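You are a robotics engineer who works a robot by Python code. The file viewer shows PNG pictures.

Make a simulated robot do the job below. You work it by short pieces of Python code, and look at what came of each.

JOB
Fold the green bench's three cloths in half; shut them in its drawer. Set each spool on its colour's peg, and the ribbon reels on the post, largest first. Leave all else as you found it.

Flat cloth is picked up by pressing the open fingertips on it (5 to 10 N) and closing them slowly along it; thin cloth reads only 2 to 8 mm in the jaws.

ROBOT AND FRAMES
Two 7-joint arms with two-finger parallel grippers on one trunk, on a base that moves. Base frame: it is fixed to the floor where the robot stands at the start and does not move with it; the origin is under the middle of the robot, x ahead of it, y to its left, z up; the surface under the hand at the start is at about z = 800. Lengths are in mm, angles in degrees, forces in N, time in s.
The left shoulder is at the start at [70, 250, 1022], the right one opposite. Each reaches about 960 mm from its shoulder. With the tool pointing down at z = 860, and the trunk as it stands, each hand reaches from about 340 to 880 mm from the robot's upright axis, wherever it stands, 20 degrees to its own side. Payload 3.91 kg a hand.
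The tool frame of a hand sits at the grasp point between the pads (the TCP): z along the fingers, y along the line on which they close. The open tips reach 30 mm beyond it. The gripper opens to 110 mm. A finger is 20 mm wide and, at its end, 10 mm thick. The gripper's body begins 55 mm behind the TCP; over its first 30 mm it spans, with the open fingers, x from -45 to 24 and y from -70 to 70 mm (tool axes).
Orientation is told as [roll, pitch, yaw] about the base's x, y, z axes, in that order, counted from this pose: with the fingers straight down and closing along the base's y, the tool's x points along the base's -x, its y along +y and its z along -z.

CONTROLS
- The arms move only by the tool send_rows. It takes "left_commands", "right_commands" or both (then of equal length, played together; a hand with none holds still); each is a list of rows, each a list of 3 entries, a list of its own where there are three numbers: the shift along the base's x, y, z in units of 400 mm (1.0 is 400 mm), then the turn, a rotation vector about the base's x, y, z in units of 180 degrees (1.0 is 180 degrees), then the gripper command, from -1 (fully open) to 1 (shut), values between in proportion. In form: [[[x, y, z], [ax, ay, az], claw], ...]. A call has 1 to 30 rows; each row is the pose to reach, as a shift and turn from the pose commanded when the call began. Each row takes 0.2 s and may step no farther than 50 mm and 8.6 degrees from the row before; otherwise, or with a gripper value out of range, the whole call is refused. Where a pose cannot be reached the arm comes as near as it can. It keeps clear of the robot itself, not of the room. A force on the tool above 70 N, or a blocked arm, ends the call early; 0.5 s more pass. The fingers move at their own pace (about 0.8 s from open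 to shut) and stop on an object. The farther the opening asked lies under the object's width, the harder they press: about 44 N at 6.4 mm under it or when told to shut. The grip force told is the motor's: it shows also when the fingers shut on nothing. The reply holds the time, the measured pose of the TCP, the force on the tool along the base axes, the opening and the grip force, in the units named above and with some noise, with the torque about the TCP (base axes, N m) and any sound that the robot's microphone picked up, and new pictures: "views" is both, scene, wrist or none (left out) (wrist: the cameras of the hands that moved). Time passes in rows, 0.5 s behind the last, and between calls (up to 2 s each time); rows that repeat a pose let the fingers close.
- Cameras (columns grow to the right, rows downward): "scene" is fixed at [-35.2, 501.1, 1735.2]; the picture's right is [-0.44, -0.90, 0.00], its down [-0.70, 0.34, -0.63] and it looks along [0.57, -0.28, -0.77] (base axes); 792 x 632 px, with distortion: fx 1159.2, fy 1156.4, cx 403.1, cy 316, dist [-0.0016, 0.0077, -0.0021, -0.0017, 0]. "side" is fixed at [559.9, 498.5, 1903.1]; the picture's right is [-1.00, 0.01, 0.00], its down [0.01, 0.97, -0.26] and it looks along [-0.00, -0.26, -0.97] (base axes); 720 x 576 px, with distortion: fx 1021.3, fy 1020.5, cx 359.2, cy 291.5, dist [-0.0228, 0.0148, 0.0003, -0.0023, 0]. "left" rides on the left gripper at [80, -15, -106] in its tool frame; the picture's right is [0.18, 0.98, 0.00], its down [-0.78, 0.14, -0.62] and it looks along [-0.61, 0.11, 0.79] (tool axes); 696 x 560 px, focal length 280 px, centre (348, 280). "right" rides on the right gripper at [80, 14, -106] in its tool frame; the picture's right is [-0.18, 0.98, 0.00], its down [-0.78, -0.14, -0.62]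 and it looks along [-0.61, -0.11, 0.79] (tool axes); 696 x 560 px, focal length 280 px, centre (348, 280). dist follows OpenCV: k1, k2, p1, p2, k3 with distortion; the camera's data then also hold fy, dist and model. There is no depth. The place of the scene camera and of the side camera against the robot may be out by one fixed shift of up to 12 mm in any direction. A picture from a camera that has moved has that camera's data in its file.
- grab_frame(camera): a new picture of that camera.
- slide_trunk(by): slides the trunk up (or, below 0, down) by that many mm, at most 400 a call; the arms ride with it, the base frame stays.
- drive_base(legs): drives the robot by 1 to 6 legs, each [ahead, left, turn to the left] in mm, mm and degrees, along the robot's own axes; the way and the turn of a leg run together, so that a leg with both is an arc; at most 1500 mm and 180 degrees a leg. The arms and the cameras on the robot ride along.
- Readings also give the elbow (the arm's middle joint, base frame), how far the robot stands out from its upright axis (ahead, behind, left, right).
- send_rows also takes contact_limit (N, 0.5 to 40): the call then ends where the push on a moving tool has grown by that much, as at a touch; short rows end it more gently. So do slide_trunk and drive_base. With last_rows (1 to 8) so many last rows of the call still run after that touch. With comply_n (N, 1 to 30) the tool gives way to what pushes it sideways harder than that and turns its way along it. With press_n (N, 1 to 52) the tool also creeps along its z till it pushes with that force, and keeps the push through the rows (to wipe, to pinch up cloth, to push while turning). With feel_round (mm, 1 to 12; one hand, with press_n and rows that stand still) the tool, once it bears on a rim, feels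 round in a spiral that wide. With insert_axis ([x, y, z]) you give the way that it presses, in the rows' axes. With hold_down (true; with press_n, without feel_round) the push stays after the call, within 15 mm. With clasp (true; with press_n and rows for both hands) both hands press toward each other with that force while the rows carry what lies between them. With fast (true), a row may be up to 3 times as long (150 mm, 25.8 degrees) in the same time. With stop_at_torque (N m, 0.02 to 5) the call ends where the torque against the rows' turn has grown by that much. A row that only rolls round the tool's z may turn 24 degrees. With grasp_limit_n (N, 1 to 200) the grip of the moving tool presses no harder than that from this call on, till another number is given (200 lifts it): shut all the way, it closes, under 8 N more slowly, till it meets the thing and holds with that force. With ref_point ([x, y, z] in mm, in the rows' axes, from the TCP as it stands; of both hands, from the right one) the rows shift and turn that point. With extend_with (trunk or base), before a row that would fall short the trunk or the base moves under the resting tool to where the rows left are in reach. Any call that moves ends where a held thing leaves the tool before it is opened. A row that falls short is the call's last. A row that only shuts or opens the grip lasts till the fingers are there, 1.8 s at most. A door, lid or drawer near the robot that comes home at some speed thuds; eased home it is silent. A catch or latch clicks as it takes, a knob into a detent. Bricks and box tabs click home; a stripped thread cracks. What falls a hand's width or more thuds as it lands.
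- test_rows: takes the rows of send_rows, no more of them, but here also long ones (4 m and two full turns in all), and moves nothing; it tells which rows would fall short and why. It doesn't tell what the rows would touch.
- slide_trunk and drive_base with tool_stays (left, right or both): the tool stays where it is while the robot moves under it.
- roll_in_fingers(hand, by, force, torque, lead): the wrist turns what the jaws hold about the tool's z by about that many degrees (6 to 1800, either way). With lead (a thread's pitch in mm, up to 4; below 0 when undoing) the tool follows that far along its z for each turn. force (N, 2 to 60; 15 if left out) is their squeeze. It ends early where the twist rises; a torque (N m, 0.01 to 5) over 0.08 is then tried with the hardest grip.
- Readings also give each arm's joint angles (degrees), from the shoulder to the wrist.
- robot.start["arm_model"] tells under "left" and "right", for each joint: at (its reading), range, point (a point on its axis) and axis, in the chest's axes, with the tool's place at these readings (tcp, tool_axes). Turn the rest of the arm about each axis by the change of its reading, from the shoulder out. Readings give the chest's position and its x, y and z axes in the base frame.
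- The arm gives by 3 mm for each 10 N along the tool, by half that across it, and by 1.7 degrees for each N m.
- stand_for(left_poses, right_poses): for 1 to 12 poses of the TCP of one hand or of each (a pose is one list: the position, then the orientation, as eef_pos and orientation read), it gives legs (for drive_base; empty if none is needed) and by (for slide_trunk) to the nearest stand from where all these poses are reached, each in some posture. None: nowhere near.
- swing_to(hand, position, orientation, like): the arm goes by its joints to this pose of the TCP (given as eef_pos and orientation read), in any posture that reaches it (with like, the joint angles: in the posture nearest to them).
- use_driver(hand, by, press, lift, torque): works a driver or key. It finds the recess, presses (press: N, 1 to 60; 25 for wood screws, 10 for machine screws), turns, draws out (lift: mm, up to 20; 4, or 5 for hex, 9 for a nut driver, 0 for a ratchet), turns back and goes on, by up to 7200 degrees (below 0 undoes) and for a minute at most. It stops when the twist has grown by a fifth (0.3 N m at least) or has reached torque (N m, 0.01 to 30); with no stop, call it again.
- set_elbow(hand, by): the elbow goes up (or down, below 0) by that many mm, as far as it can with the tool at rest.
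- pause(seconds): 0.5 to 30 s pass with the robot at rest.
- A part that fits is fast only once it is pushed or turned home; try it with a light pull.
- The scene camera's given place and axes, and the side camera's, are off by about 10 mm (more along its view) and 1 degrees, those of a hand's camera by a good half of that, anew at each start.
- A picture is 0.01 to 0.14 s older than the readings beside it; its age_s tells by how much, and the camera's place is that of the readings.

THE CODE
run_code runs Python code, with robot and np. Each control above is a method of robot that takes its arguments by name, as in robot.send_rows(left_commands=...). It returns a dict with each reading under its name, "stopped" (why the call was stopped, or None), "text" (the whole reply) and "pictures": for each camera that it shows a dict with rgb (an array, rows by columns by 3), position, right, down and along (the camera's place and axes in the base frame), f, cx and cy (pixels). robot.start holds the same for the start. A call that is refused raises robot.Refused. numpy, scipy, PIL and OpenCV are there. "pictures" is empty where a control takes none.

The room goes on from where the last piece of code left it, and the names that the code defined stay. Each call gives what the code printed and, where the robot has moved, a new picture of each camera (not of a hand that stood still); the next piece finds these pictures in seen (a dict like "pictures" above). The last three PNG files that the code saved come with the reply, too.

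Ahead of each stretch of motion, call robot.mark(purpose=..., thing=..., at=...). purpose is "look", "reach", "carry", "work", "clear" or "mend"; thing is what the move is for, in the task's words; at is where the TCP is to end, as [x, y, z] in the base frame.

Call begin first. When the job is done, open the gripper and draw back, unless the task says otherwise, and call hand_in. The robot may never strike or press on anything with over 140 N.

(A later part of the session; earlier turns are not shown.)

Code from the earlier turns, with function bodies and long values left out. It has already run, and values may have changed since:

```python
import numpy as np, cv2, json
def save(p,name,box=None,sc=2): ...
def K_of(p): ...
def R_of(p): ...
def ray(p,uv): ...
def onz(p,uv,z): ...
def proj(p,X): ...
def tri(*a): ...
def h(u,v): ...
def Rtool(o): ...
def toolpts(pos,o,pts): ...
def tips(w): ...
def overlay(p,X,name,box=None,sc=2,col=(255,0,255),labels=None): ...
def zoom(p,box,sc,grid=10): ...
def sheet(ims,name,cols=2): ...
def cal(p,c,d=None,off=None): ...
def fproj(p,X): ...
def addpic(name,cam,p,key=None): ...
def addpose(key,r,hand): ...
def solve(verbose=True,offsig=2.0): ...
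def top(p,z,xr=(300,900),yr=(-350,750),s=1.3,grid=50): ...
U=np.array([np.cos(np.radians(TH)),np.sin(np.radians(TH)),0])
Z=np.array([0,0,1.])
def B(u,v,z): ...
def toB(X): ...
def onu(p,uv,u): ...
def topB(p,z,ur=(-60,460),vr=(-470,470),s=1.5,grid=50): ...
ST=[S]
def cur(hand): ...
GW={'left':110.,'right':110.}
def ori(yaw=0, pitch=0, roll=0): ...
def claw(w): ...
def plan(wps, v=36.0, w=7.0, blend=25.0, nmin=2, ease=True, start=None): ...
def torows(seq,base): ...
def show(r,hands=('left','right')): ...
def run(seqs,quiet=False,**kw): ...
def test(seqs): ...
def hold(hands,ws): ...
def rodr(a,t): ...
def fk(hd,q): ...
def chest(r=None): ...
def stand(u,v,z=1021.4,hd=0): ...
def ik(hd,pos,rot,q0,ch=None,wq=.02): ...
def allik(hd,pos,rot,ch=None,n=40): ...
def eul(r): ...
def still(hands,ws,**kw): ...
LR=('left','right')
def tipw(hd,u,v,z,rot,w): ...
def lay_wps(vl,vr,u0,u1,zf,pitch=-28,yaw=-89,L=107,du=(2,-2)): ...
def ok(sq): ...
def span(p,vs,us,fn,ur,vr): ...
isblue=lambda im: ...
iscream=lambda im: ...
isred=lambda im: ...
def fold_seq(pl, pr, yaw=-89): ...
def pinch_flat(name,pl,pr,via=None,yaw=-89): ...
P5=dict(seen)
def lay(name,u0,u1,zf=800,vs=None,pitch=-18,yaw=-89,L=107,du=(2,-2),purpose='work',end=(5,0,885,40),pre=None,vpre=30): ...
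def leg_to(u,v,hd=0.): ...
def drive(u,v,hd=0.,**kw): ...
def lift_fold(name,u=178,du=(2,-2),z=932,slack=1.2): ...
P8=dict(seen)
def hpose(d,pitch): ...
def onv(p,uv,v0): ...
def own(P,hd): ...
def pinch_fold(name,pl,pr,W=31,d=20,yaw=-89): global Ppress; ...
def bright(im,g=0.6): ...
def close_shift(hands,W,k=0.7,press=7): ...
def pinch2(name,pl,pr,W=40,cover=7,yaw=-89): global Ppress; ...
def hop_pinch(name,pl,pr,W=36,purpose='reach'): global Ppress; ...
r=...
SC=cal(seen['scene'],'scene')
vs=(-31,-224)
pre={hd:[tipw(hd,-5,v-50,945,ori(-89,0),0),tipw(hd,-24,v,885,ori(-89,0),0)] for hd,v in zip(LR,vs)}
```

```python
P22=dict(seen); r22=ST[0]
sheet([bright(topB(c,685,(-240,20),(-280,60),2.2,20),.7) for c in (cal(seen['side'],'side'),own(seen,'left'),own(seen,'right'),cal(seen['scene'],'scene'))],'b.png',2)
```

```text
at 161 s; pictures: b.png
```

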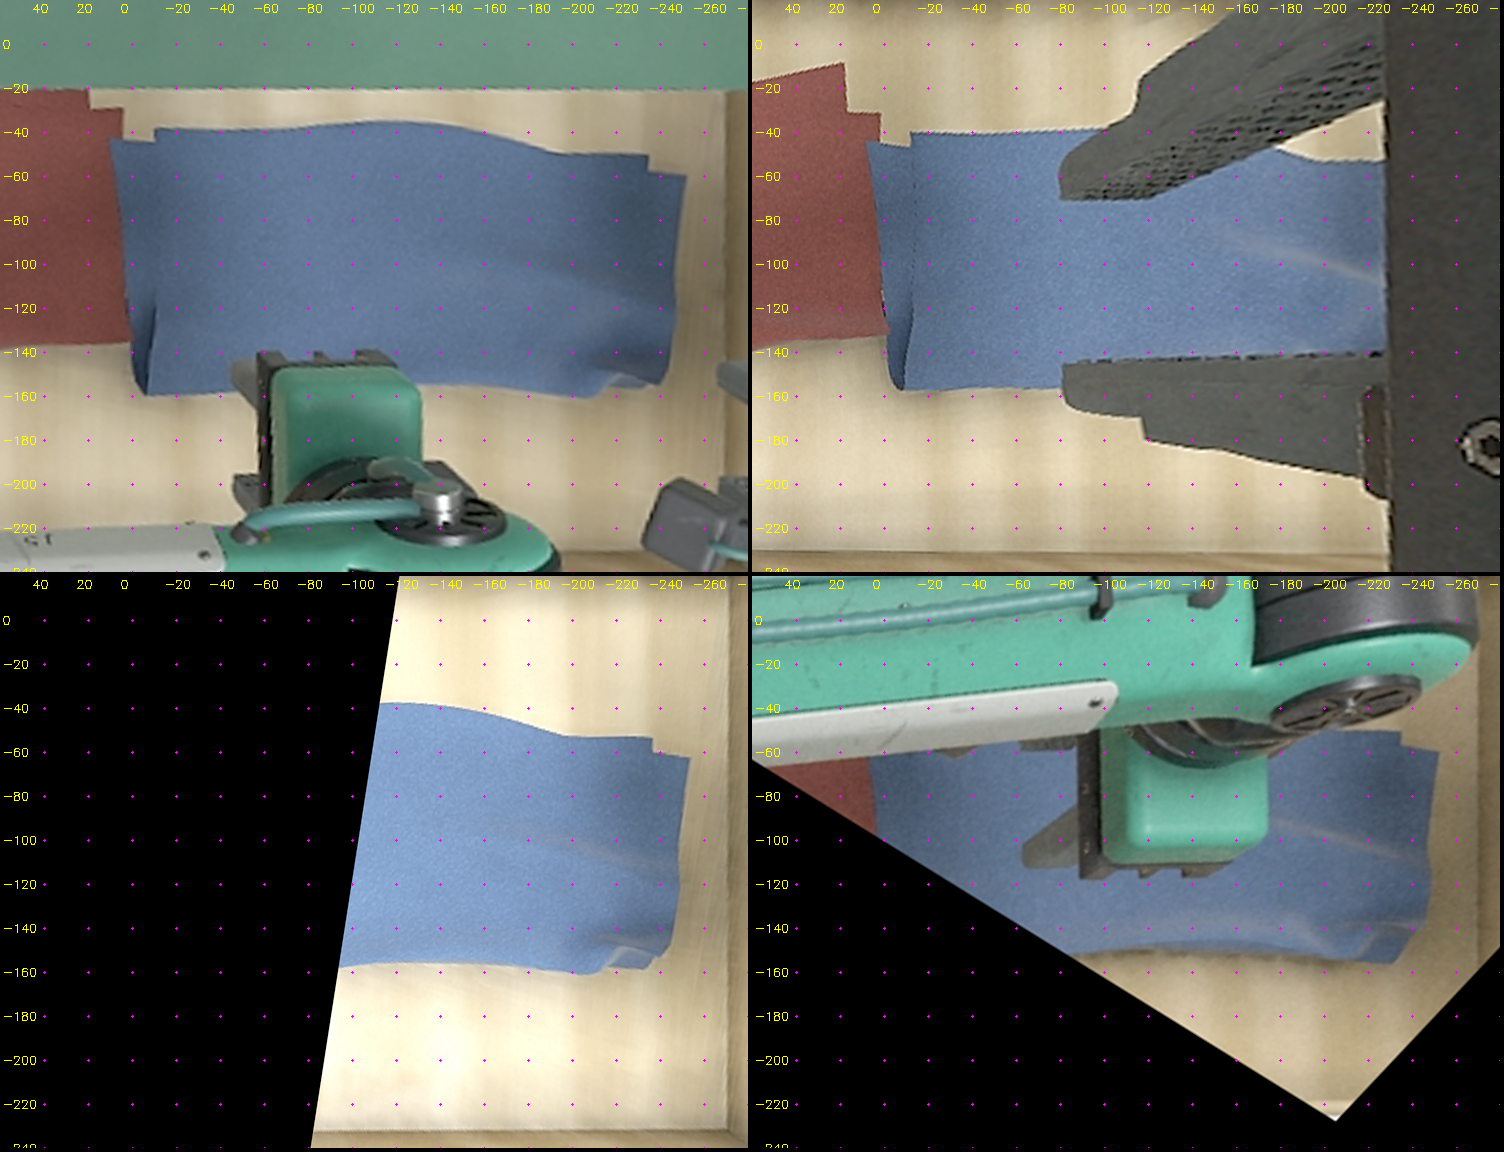

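```python
robot.mark(purpose='reach',thing='cream cloth',at=tipw('left',42,383,803,ori(-89),34)[0].tolist())
r=drive(-600,115)
w_={'left':[(B(-30,335,880),ori(-89),34),tipw('left',41,383,838,ori(-89),34)],'right':[(B(-35,140,884),ori(-89),34),tipw('right',37,184,838,ori(-89),34)]}
sq=plan(w_,v=[42,30],blend=35)
if not r['stopped'] and ok(sq):
    r=run(sq,views='wrist');Pc=r['pictures']
    sheet([topB(own(Pc,'left'),805,(-10,180),(320,440),4,10),topB(own(Pc,'right'),805,(-10,180),(130,250),4,10)],'a.png',2)
```

```text
leg [ -4.4 224.   -0.2]
left B [-135.6  206.7  863. ] ori [0.2, -0.1, -83.8] F [0.1, 0.0, -0.2] T [0.01, 0.01, 0.01] w 34.6 g 0.0
right B [-136.6   14.1  867.2] ori [0.5, -0.1, -83.9] F [0.2, -0.1, -0.2] T [0.02, 0.03, -0.01] w 35.0 g 0.0
robot B [-599.5  114.2    0. ] 0.1510231383591556 [520.0, 290.0, 530.0, 540.0]
every row is in reach
left B [ 41.2 382.8 865.5] ori [0.2, -0.1, -83.8] F [0.2, -0.2, -0.3] T [0.03, 0.02, 0.01] w 34.6 g 0.0
right B [ 36.8 184.3 870. ] ori [-0.2, -0.1, -83.9] F [0.0, -0.2, 0.0] T [0.03, -0.01, -0.01] w 35.0 g 0.0
at 166 s; pictures: scene, right, left, side, a.png
```

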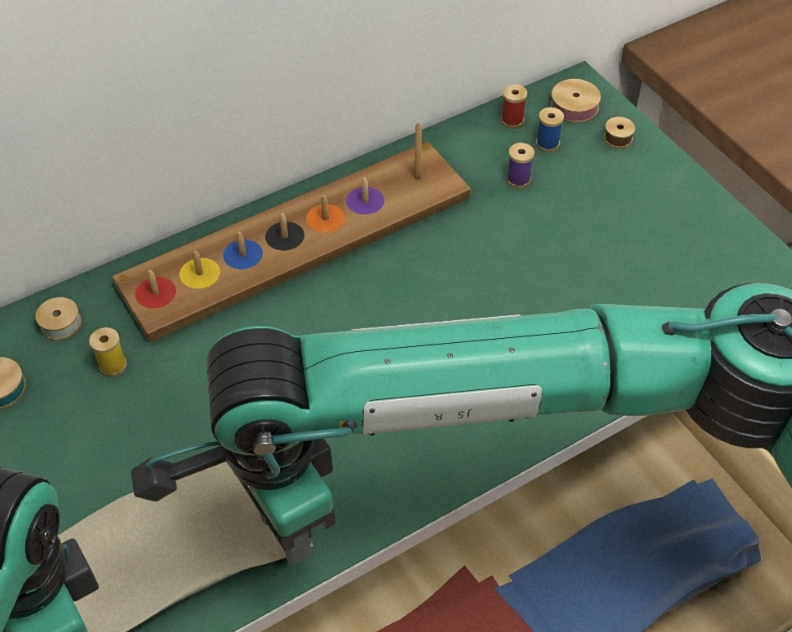

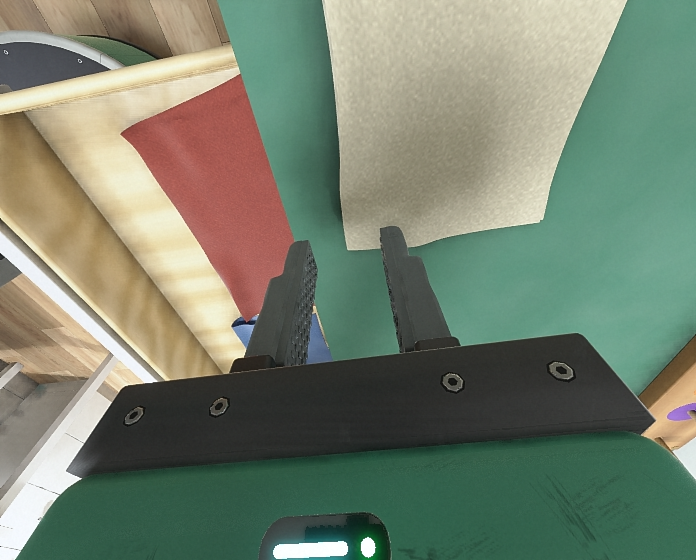

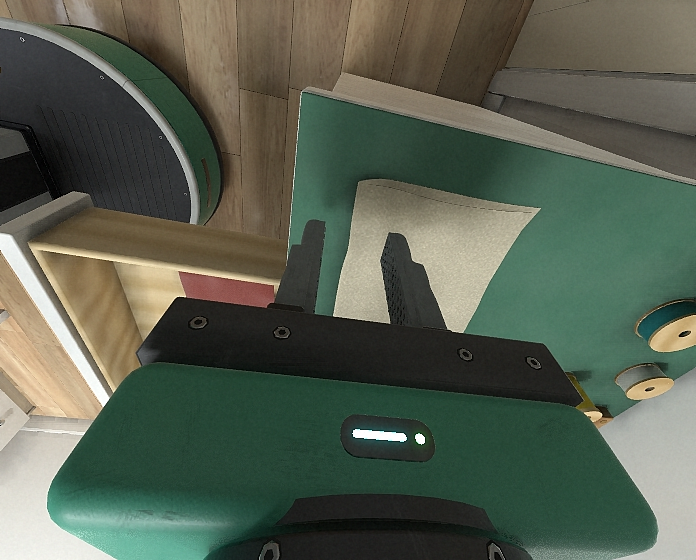

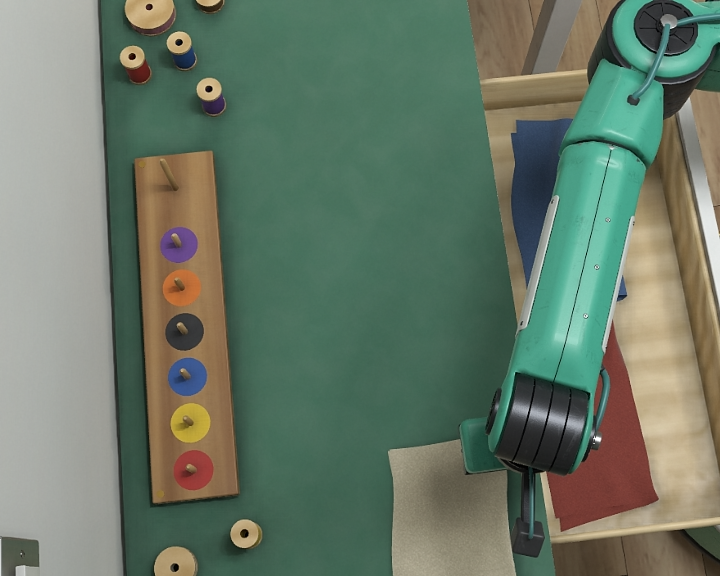

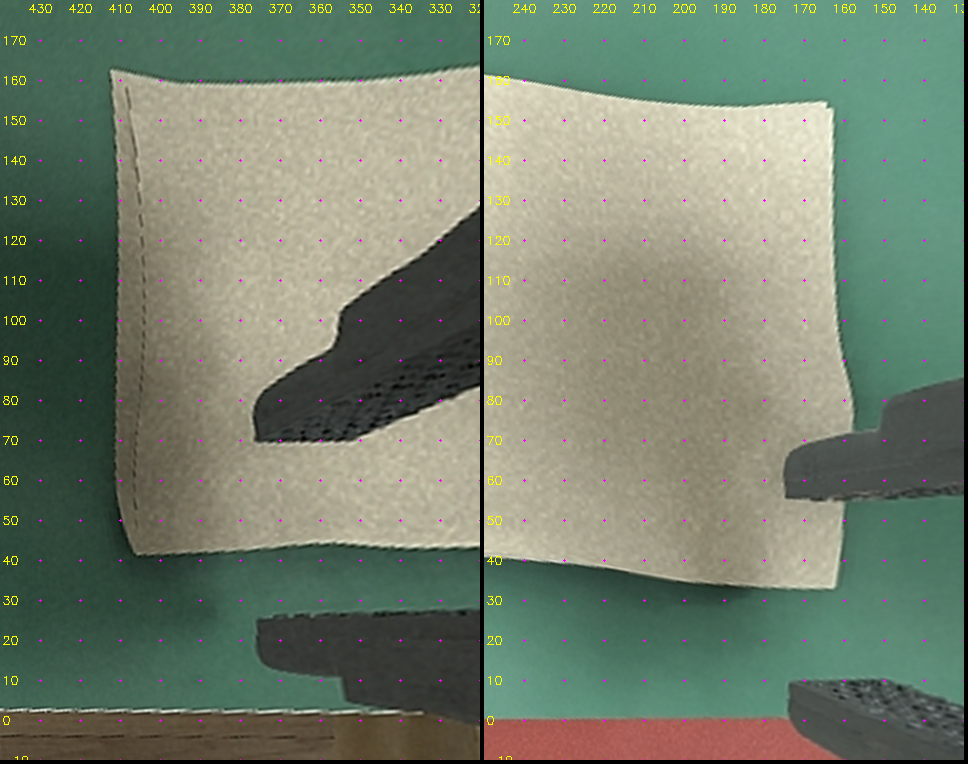

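```python
P23=dict(seen); r23=ST[0]
W=34.8
w_={'left':[tipw('left',43.5,383,810,ori(-89,0.4),W)],'right':[tipw('right',34.3,186,810,ori(-89,0.4),W)]}
r=run(plan(w_,v=14))
r=still(LR,[W]*5,press_n=7)
if min(r[hd+'_ft_force'][2] for hd in LR)>4:
    sh=[5,12,19,25,28,31,34,37,38,38,38]; ws=[W,W,W,W,28.5,22.5,16.5,10.5,0,0,0]
    rows=[[(U*s_/400).tolist(),[0,0,0],claw(w)] for s_,w in zip(sh,ws)]
    r=robot.send_rows(left_commands=rows,right_commands=rows,press_n=7,views='wrist');ST[0]=r;GW['left']=GW['right']=0;show(r);Pc=r['pictures']
    sheet([topB(own(Pc,'left'),803,(20,210),(320,440),4,10),topB(own(Pc,'right'),803,(20,210),(130,250),4,10)],'a.png',2)
```

```text
left B [ 43.7 383.  838.2] ori [-0.3, 0.2, -83.8] F [0.3, -0.1, -0.4] T [0.01, 0.05, 0.01] w 34.6 g 0.0
right B [ 34.6 185.9 841.7] ori [-0.1, -0.1, -83.9] F [-0.4, -0.2, 0.0] T [0.03, -0.05, -0.01] w 35.0 g 0.0
left B [ 43.5 383.3 830.4] ori [0.1, 0.2, -83.7] F [-1.4, 1.3, 9.7] T [0.14, -0.12, 0.07] w 34.6 g 0.0
right B [ 34.6 185.8 835.4] ori [0.3, -0.1, -83.9] F [-0.1, 0.0, 6.9] T [-0.02, -0.17, 0.0] w 35.0 g 0.0
left B [ 79.8 382.2 830.8] ori [-0.6, 0.0, -84.0] F [-4.2, -2.7, 7.2] T [-0.11, 0.11, -0.01] w 2.6 g 6.3
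right B [ 70.7 187.4 835.6] ori [-0.2, 0.5, -83.6] F [-4.1, 1.6, 7.1] T [0.03, 0.09, -0.04] w 2.3 g 17.0
at 175 s; pictures: scene, right, left, side, a.png
```

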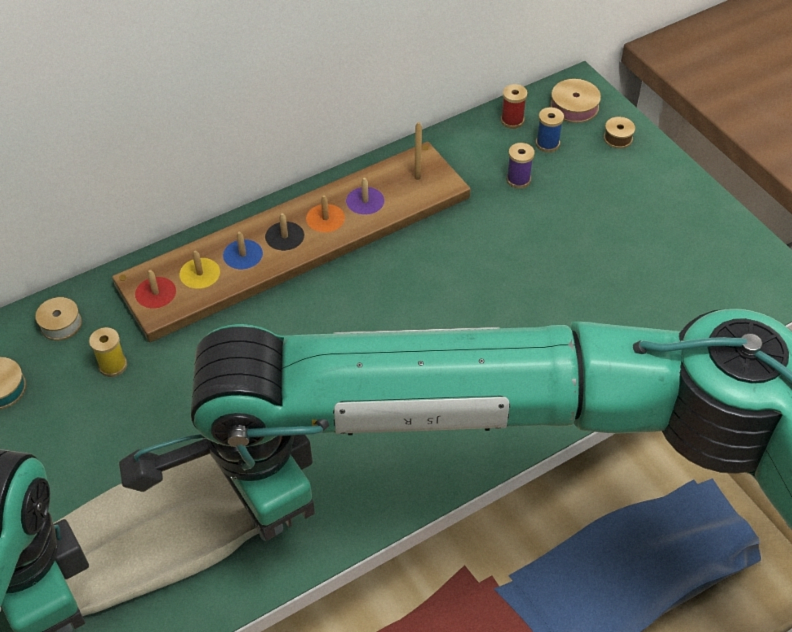

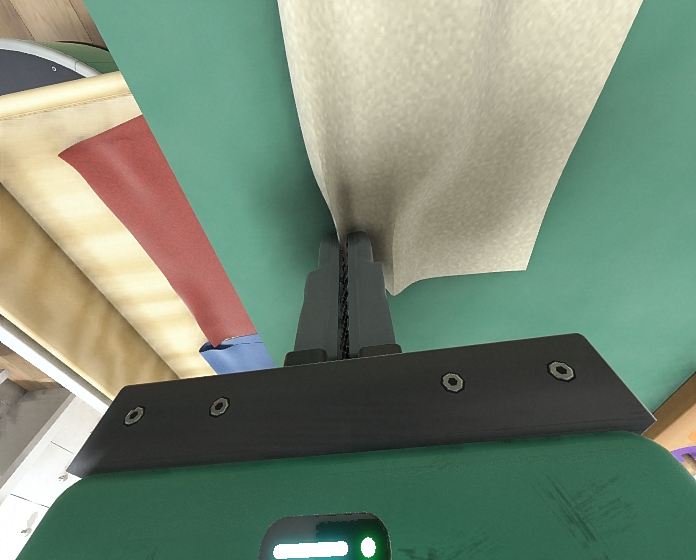

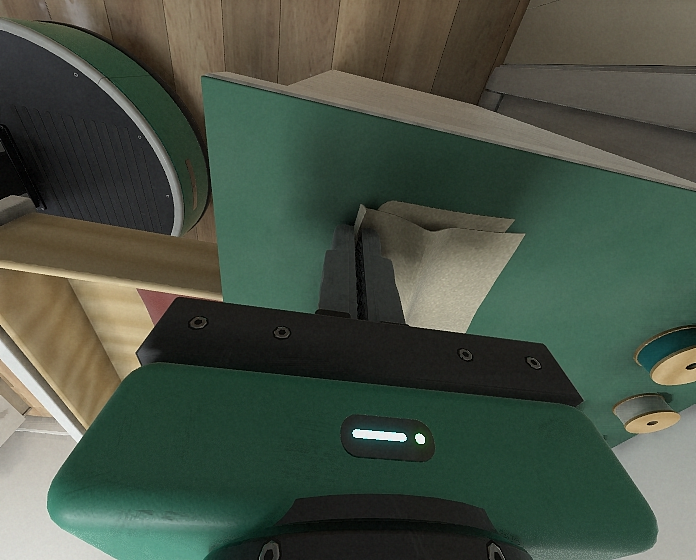

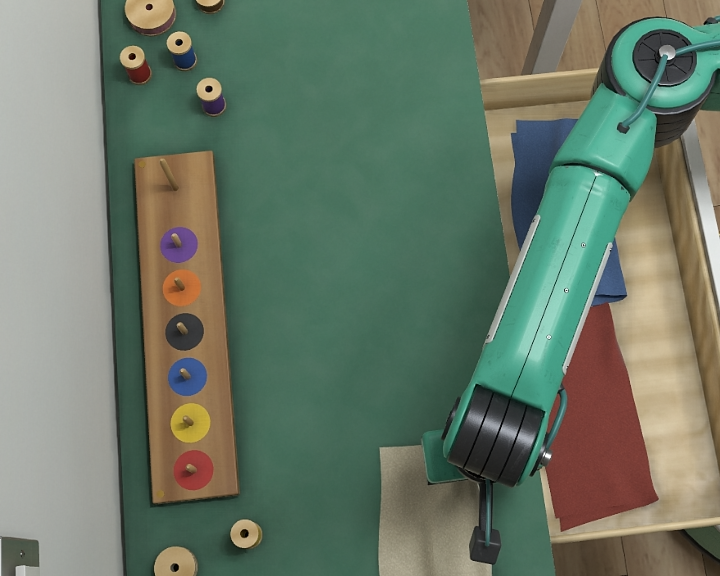

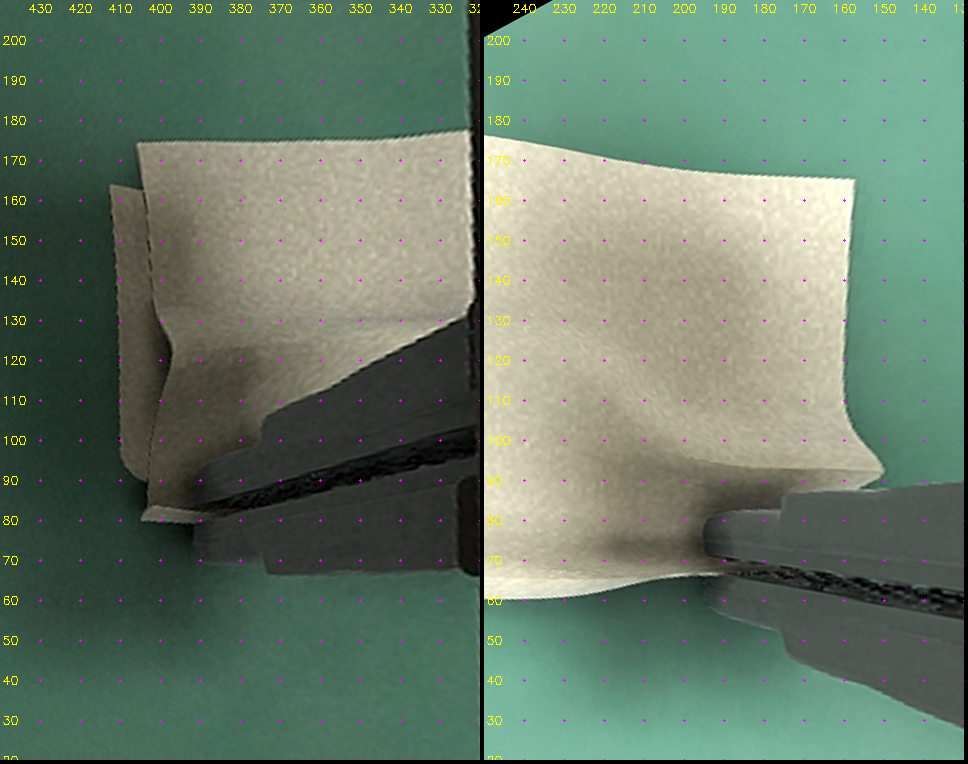

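```python
robot.mark(purpose='carry',thing='cream cloth',at=B(-185,215,720).tolist())
bl=toB(cur('left')[0]);br=toB(cur('right')[0])
w_={'left':[(B(80,bl[1]-.5,bl[2]+15),ori(-89),0),(B(84,bl[1]-1,bl[2]+70),ori(-89),0),(B(72,bl[1]-6,bl[2]+148),None,0)],'right':[(B(72,br[1]+.5,br[2]+15),ori(-89),0),(B(78,br[1]+1,br[2]+70),ori(-89),0),(B(68,br[1]-4,br[2]+148),None,0)]}
sq=plan(w_,v=[7,16,20],blend=15)
if ok(sq): r=run(sq)
```

```text
every row is in reach
left B [ 73.1 377.  975.7] ori [-0.1, 0.1, -83.9] F [0.1, 0.0, -0.2] T [0.0, 0.02, 0.01] w 2.3 g 6.1
right B [ 70.5 181.5 980.5] ori [-0.2, -0.3, -84.2] F [0.0, 0.0, -0.3] T [0.01, 0.0, -0.02] w 2.0 g 16.7
at 179 s; pictures: scene, right, left, side
```

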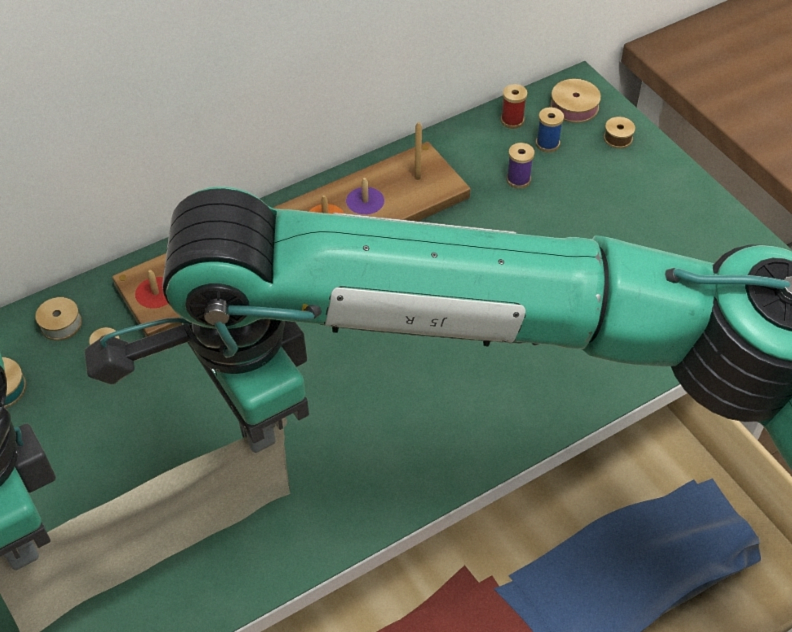

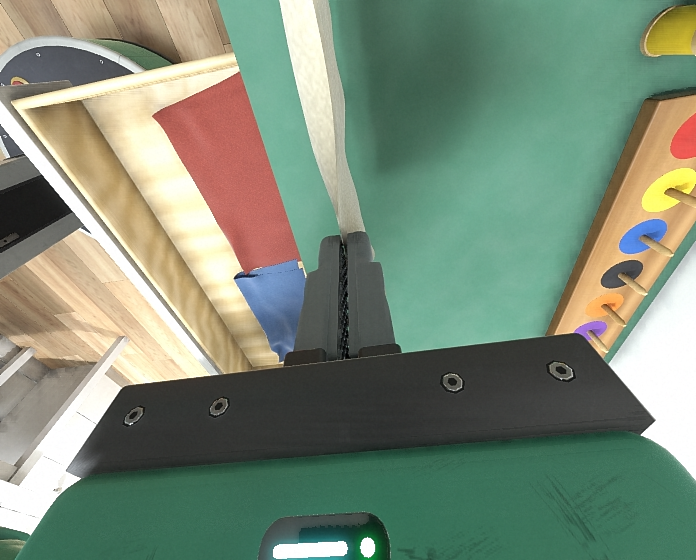

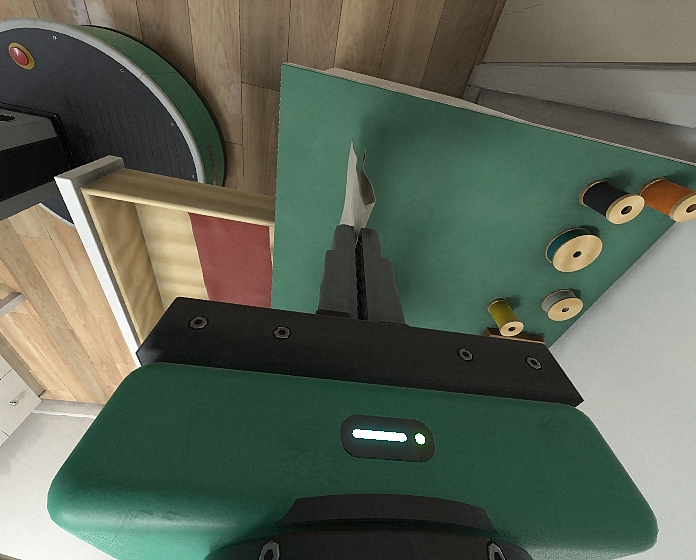

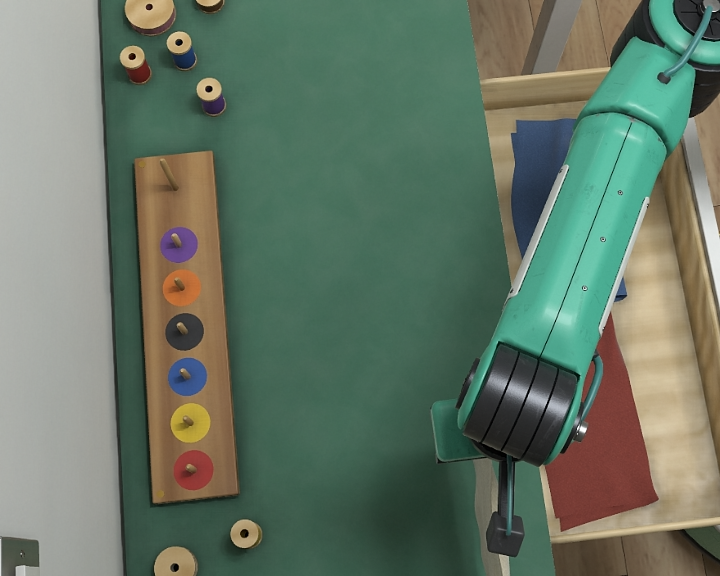

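```python
P24=dict(seen); r24=ST[0]
zc=toB(onu(cal(seen['scene'],'scene'),(289,493),72));print(zc); Lh=float(np.clip(948.5-zc[2],98,116));print(Lh)
zf=685;u1=-186;u0=u1+Lh+3;vs=(221,25.5);pt=-5
w_={hd:[tipw(hd,-20,v+45,942,ori(-89),0),tipw(hd,u0+6,v,870,ori(-89),0),tipw(hd,u0,v,zf+Lh+4,ori(-89),0),tipw(hd,u1+12,v,zf+18,ori(-89,pt),0),tipw(hd,u1,v,zf+8,ori(-89,pt),0)] for hd,v in zip(LR,vs)}
sq=plan(w_,v=[24,22,20,17,17],blend=20)
if ok(sq):
    robot.mark(purpose='carry',thing='cream cloth',at=w_['left'][-1][0].tolist())
    r=run(sq)
    if not r['stopped'] and 'out of reach' not in r['text']:
        w2={hd:[(None,None,15),tipw(hd,u1-7,v,zf+15,ori(-89,-4),18),tipw(hd,u1-14,v,zf+36,ori(-89,-1),19),tipw(hd,u1-10,v,zf+70,ori(-89,0),20),tipw(hd,u1-15,v-5,zf+140,ori(-89,0),24)] for hd,v in zip(LR,vs)}
        sq=plan(w2,v=[10,8,12,22,28],blend=6)
        for hd in LR: sq[hd]=[cur(hd)+(15,)]+[(p,r_,max(w,15)) for p,r_,w in sq[hd]]
        if ok(sq):
            robot.mark(purpose='clear',thing='cream cloth',at=w2['left'][-1][0].tolist()); r=run(sq)
```

```text
[ 72.  160.3 839.5]
109.00749894980561
every row is in reach
left B [-188.6  220.4  721.4] ori [4.9, -0.1, -83.6] F [0.3, -0.1, -0.3] T [0.02, 0.04, 0.02] w 2.3 g 6.1
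right B [-188.7   25.5  724.8] ori [4.9, -0.3, -83.8] F [-0.3, -0.3, -0.1] T [0.04, -0.03, -0.02] w 2.0 g 17.0
every row is in reach
left B [-200.7  216.4  852.9] ori [0.3, -0.3, -83.9] F [0.3, 0.1, -0.3] T [0.0, 0.04, 0.01] w 24.4 g 0.0
right B [-201.9   20.   857.3] ori [0.5, 0.2, -83.8] F [0.1, -0.3, -0.2] T [0.04, 0.01, -0.01] w 24.1 g 0.1
at 189 s; pictures: scene, right, left, side
```

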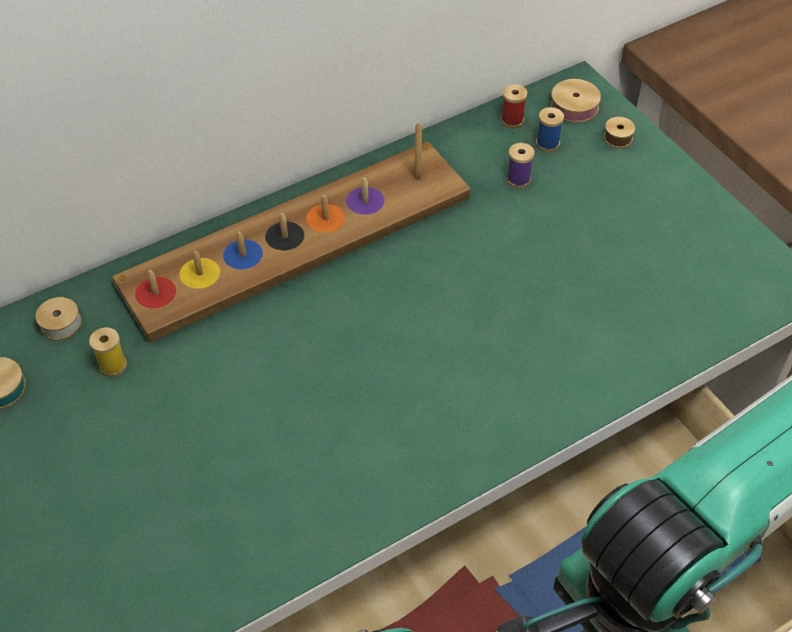

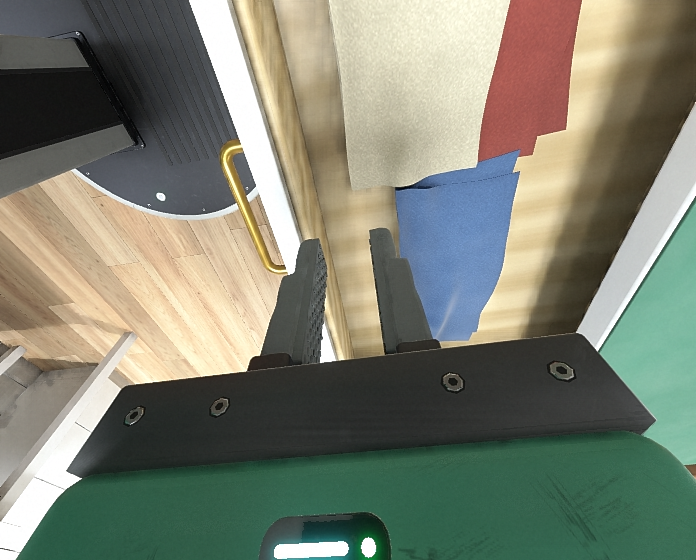

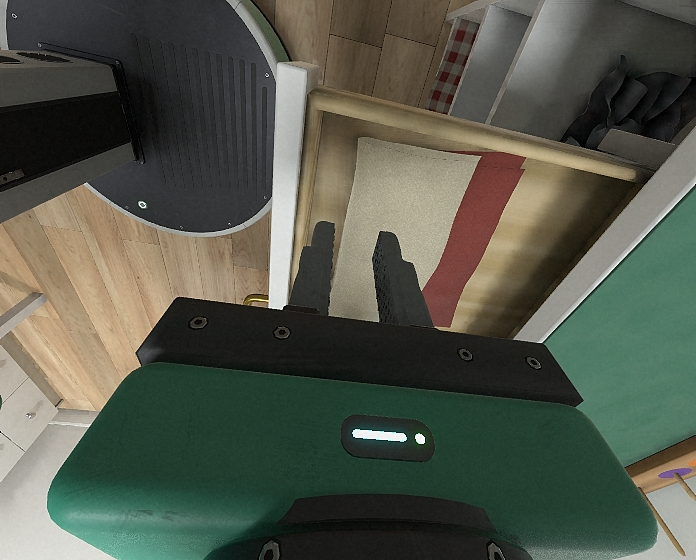

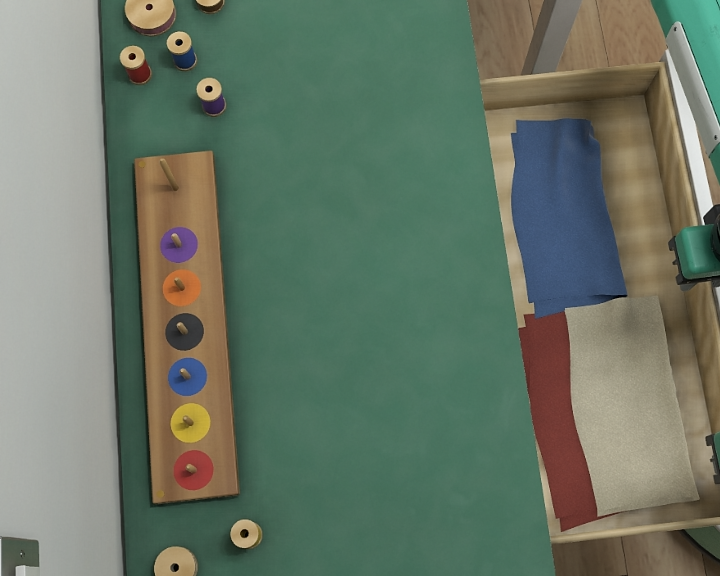

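```python
P25=dict(seen); r25=ST[0]
c=own(seen,'right');print('bar',toB(onz(c,(248,215),720.6)),toB(onz(c,(235,185),720.6)))
def ppose(ub,pitch,gap=0,v=22):
    rr=ori(-90,pitch);za=rr.apply([0,0,-1.]);ya=rr.apply([0,1.,0])
    return (B(ub,v,722.6)-14*za-(15+gap)*ya,rr,0)
a=ppose(-294,0,9)
w_={'right':[(B(-290,22,850),ori(-90,0),0),(a[0]+75*Z,a[1],0),a]}
sq=plan(w_,v=[30,25,22],blend=25)
sq2=plan({'right':[ppose(-280,-2),ppose(-130,-22),ppose(-45,-35)]},v=[9,20,18],blend=10,start={'right':a})
if ok({'right':sq['right']+sq2['right']}):
    robot.mark(purpose='reach',thing='drawer handle',at=a[0].tolist());r=run(sq)
    if not r['stopped'] and np.linalg.norm(r['right_ft_force'])<3:
        robot.mark(purpose='work',thing='drawer',at=ppose(-24,-35)[0].tolist())
        r=run(plan({'right':[ppose(-280,-2),ppose(-130,-22),ppose(-45,-35)]},v=[9,20,18],blend=10))
        if not r['stopped']:
            r=run(plan({'right':[ppose(-14,-35)]},v=3,ease=False),contact_limit=9)
```

```text
bar [-290.3    4.1  720.6] [-291.1   30.7  720.6]
right hand would fall short: row 5, 6, 7, 8 (row 5: joint 4 at its end (1 is at the shoulder); short by 8.0 mm and 0.0 degrees; another posture of the arm reaches the last pose; with extend_with the robot looks for a place from which the rows are in reach)
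at 189 s; pictures: scene, side
```

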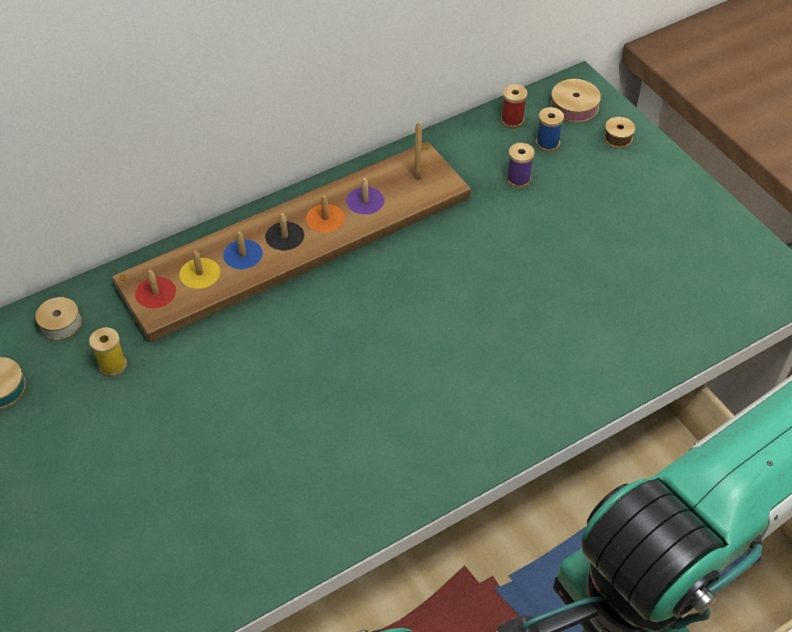

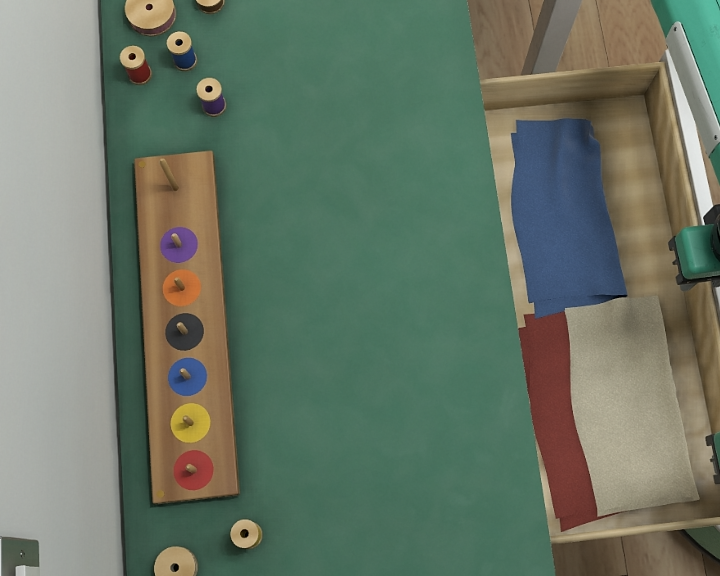

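```python
vv=32
a=ppose(-291.5,10,8,vv)
w_={'right':[(B(-288,vv,848),ori(-90,8),0),(a[0]+70*Z+5*U,a[1],0),a]}
push=[ppose(-278,8,0,vv),ppose(-130,-22,0,vv-6),ppose(-45,-35,0,vv-6)]
sq=plan(w_,v=[30,25,22],blend=25)
sq2=plan({'right':push},v=[9,20,18],blend=10,start={'right':a})
if ok({'right':sq['right']+sq2['right']}):
    robot.mark(purpose='reach',thing='drawer handle',at=a[0].tolist());r=run(sq)
    if not r['stopped'] and np.linalg.norm(r['right_ft_force'])<3:
        robot.mark(purpose='work',thing='drawer',at=ppose(-24,-35,0,vv-6)[0].tolist())
        r=run(plan({'right':push},v=[9,20,18],blend=10))
        if not r['stopped']:
            r=run(plan({'right':[ppose(-14,-35,0,vv-6)]},v=3,ease=False),contact_limit=9)
```

```text
every row is in reach
right B [-311.5   32.6  740.6] ori [-10.1, -0.2, -84.8] F [-0.1, -0.1, 0.0] T [0.01, -0.02, -0.01] w 0.0 g 32.0
right B [-65.8  25.5 725.1] ori [34.7, 0.4, -84.4] F [-3.6, 1.2, -1.2] T [0.03, 0.03, 0.06] w 0.0 g 32.1
right B [-43.7  25.5 724.5] ori [34.6, 0.0, -84.7] F [-3.6, -0.1, -0.8] T [0.02, 0.04, 0.03] w 0.0 g 31.5
STOPPED stopped in row 11 (right hand): the force on the tool changed by as much as was asked; the commanded pose now lies on the row's line, as far along as the tool got
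  > heard: thud
at 197 s; pictures: scene, right, side
```

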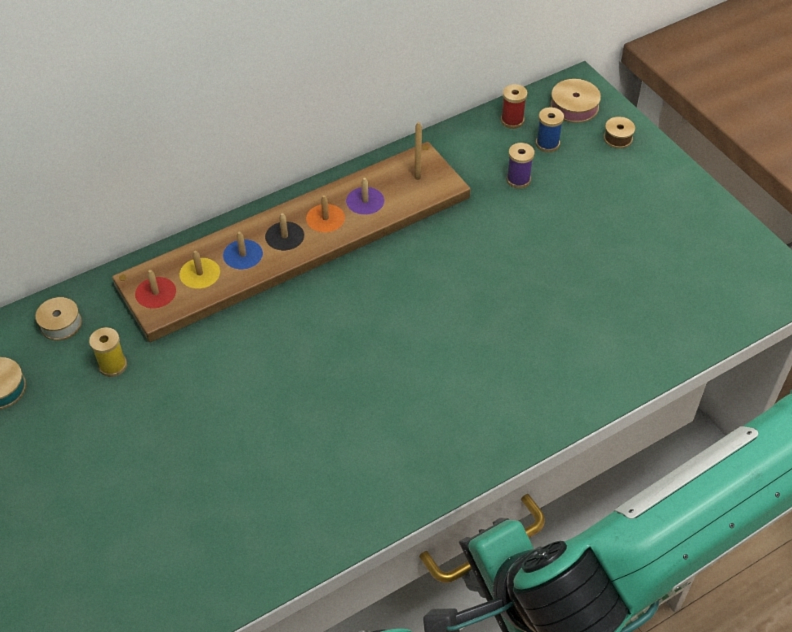

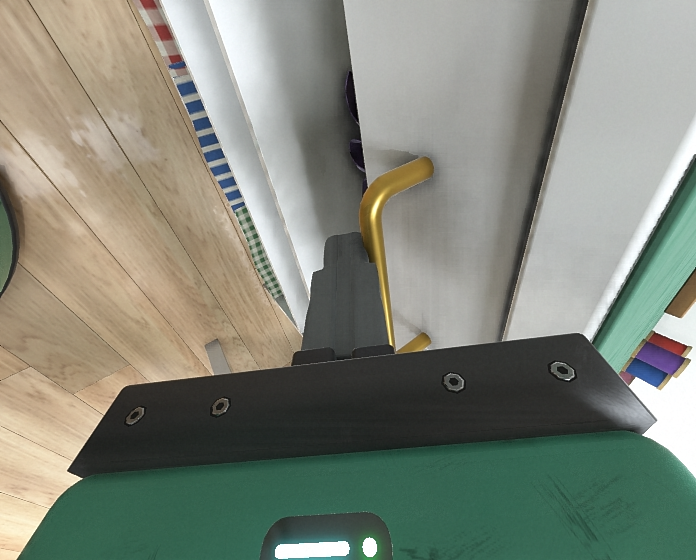

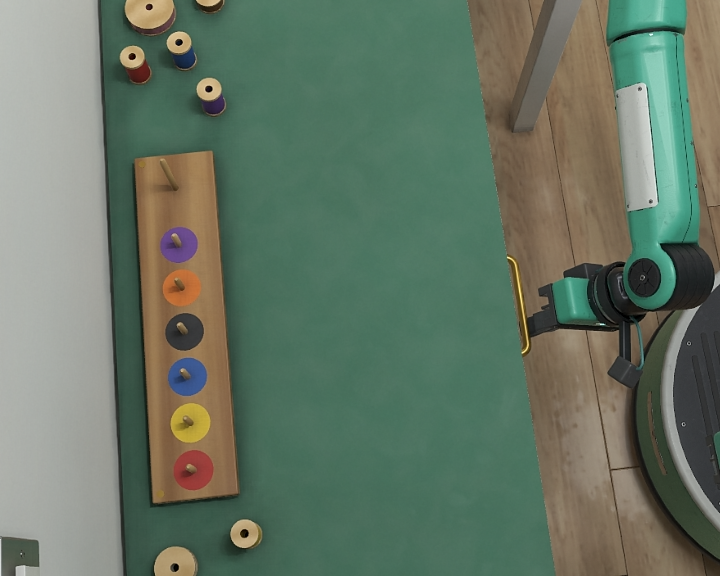

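```python
P26=dict(seen)
sheet([zoom(P8['left'],(400,150,630,340),3.4,20),zoom(P24['left'],(470,160,696,350),3.4,20),zoom(P5['right'],(470,0,696,190),3.4,20),zoom(P5['left'],(430,160,656,350),3.4,20)],'a.png',2)
sheet([zoom(seen['scene'],(490,70,650,200),5,10),zoom(seen['scene'],(0,260,160,410),5,10),zoom(seen['side'],(105,0,245,130),5,10),zoom(seen['side'],(140,446,280,576),5,10)],'b.png',2)
```

```text
at 197 s; pictures: a.png, b.png
```

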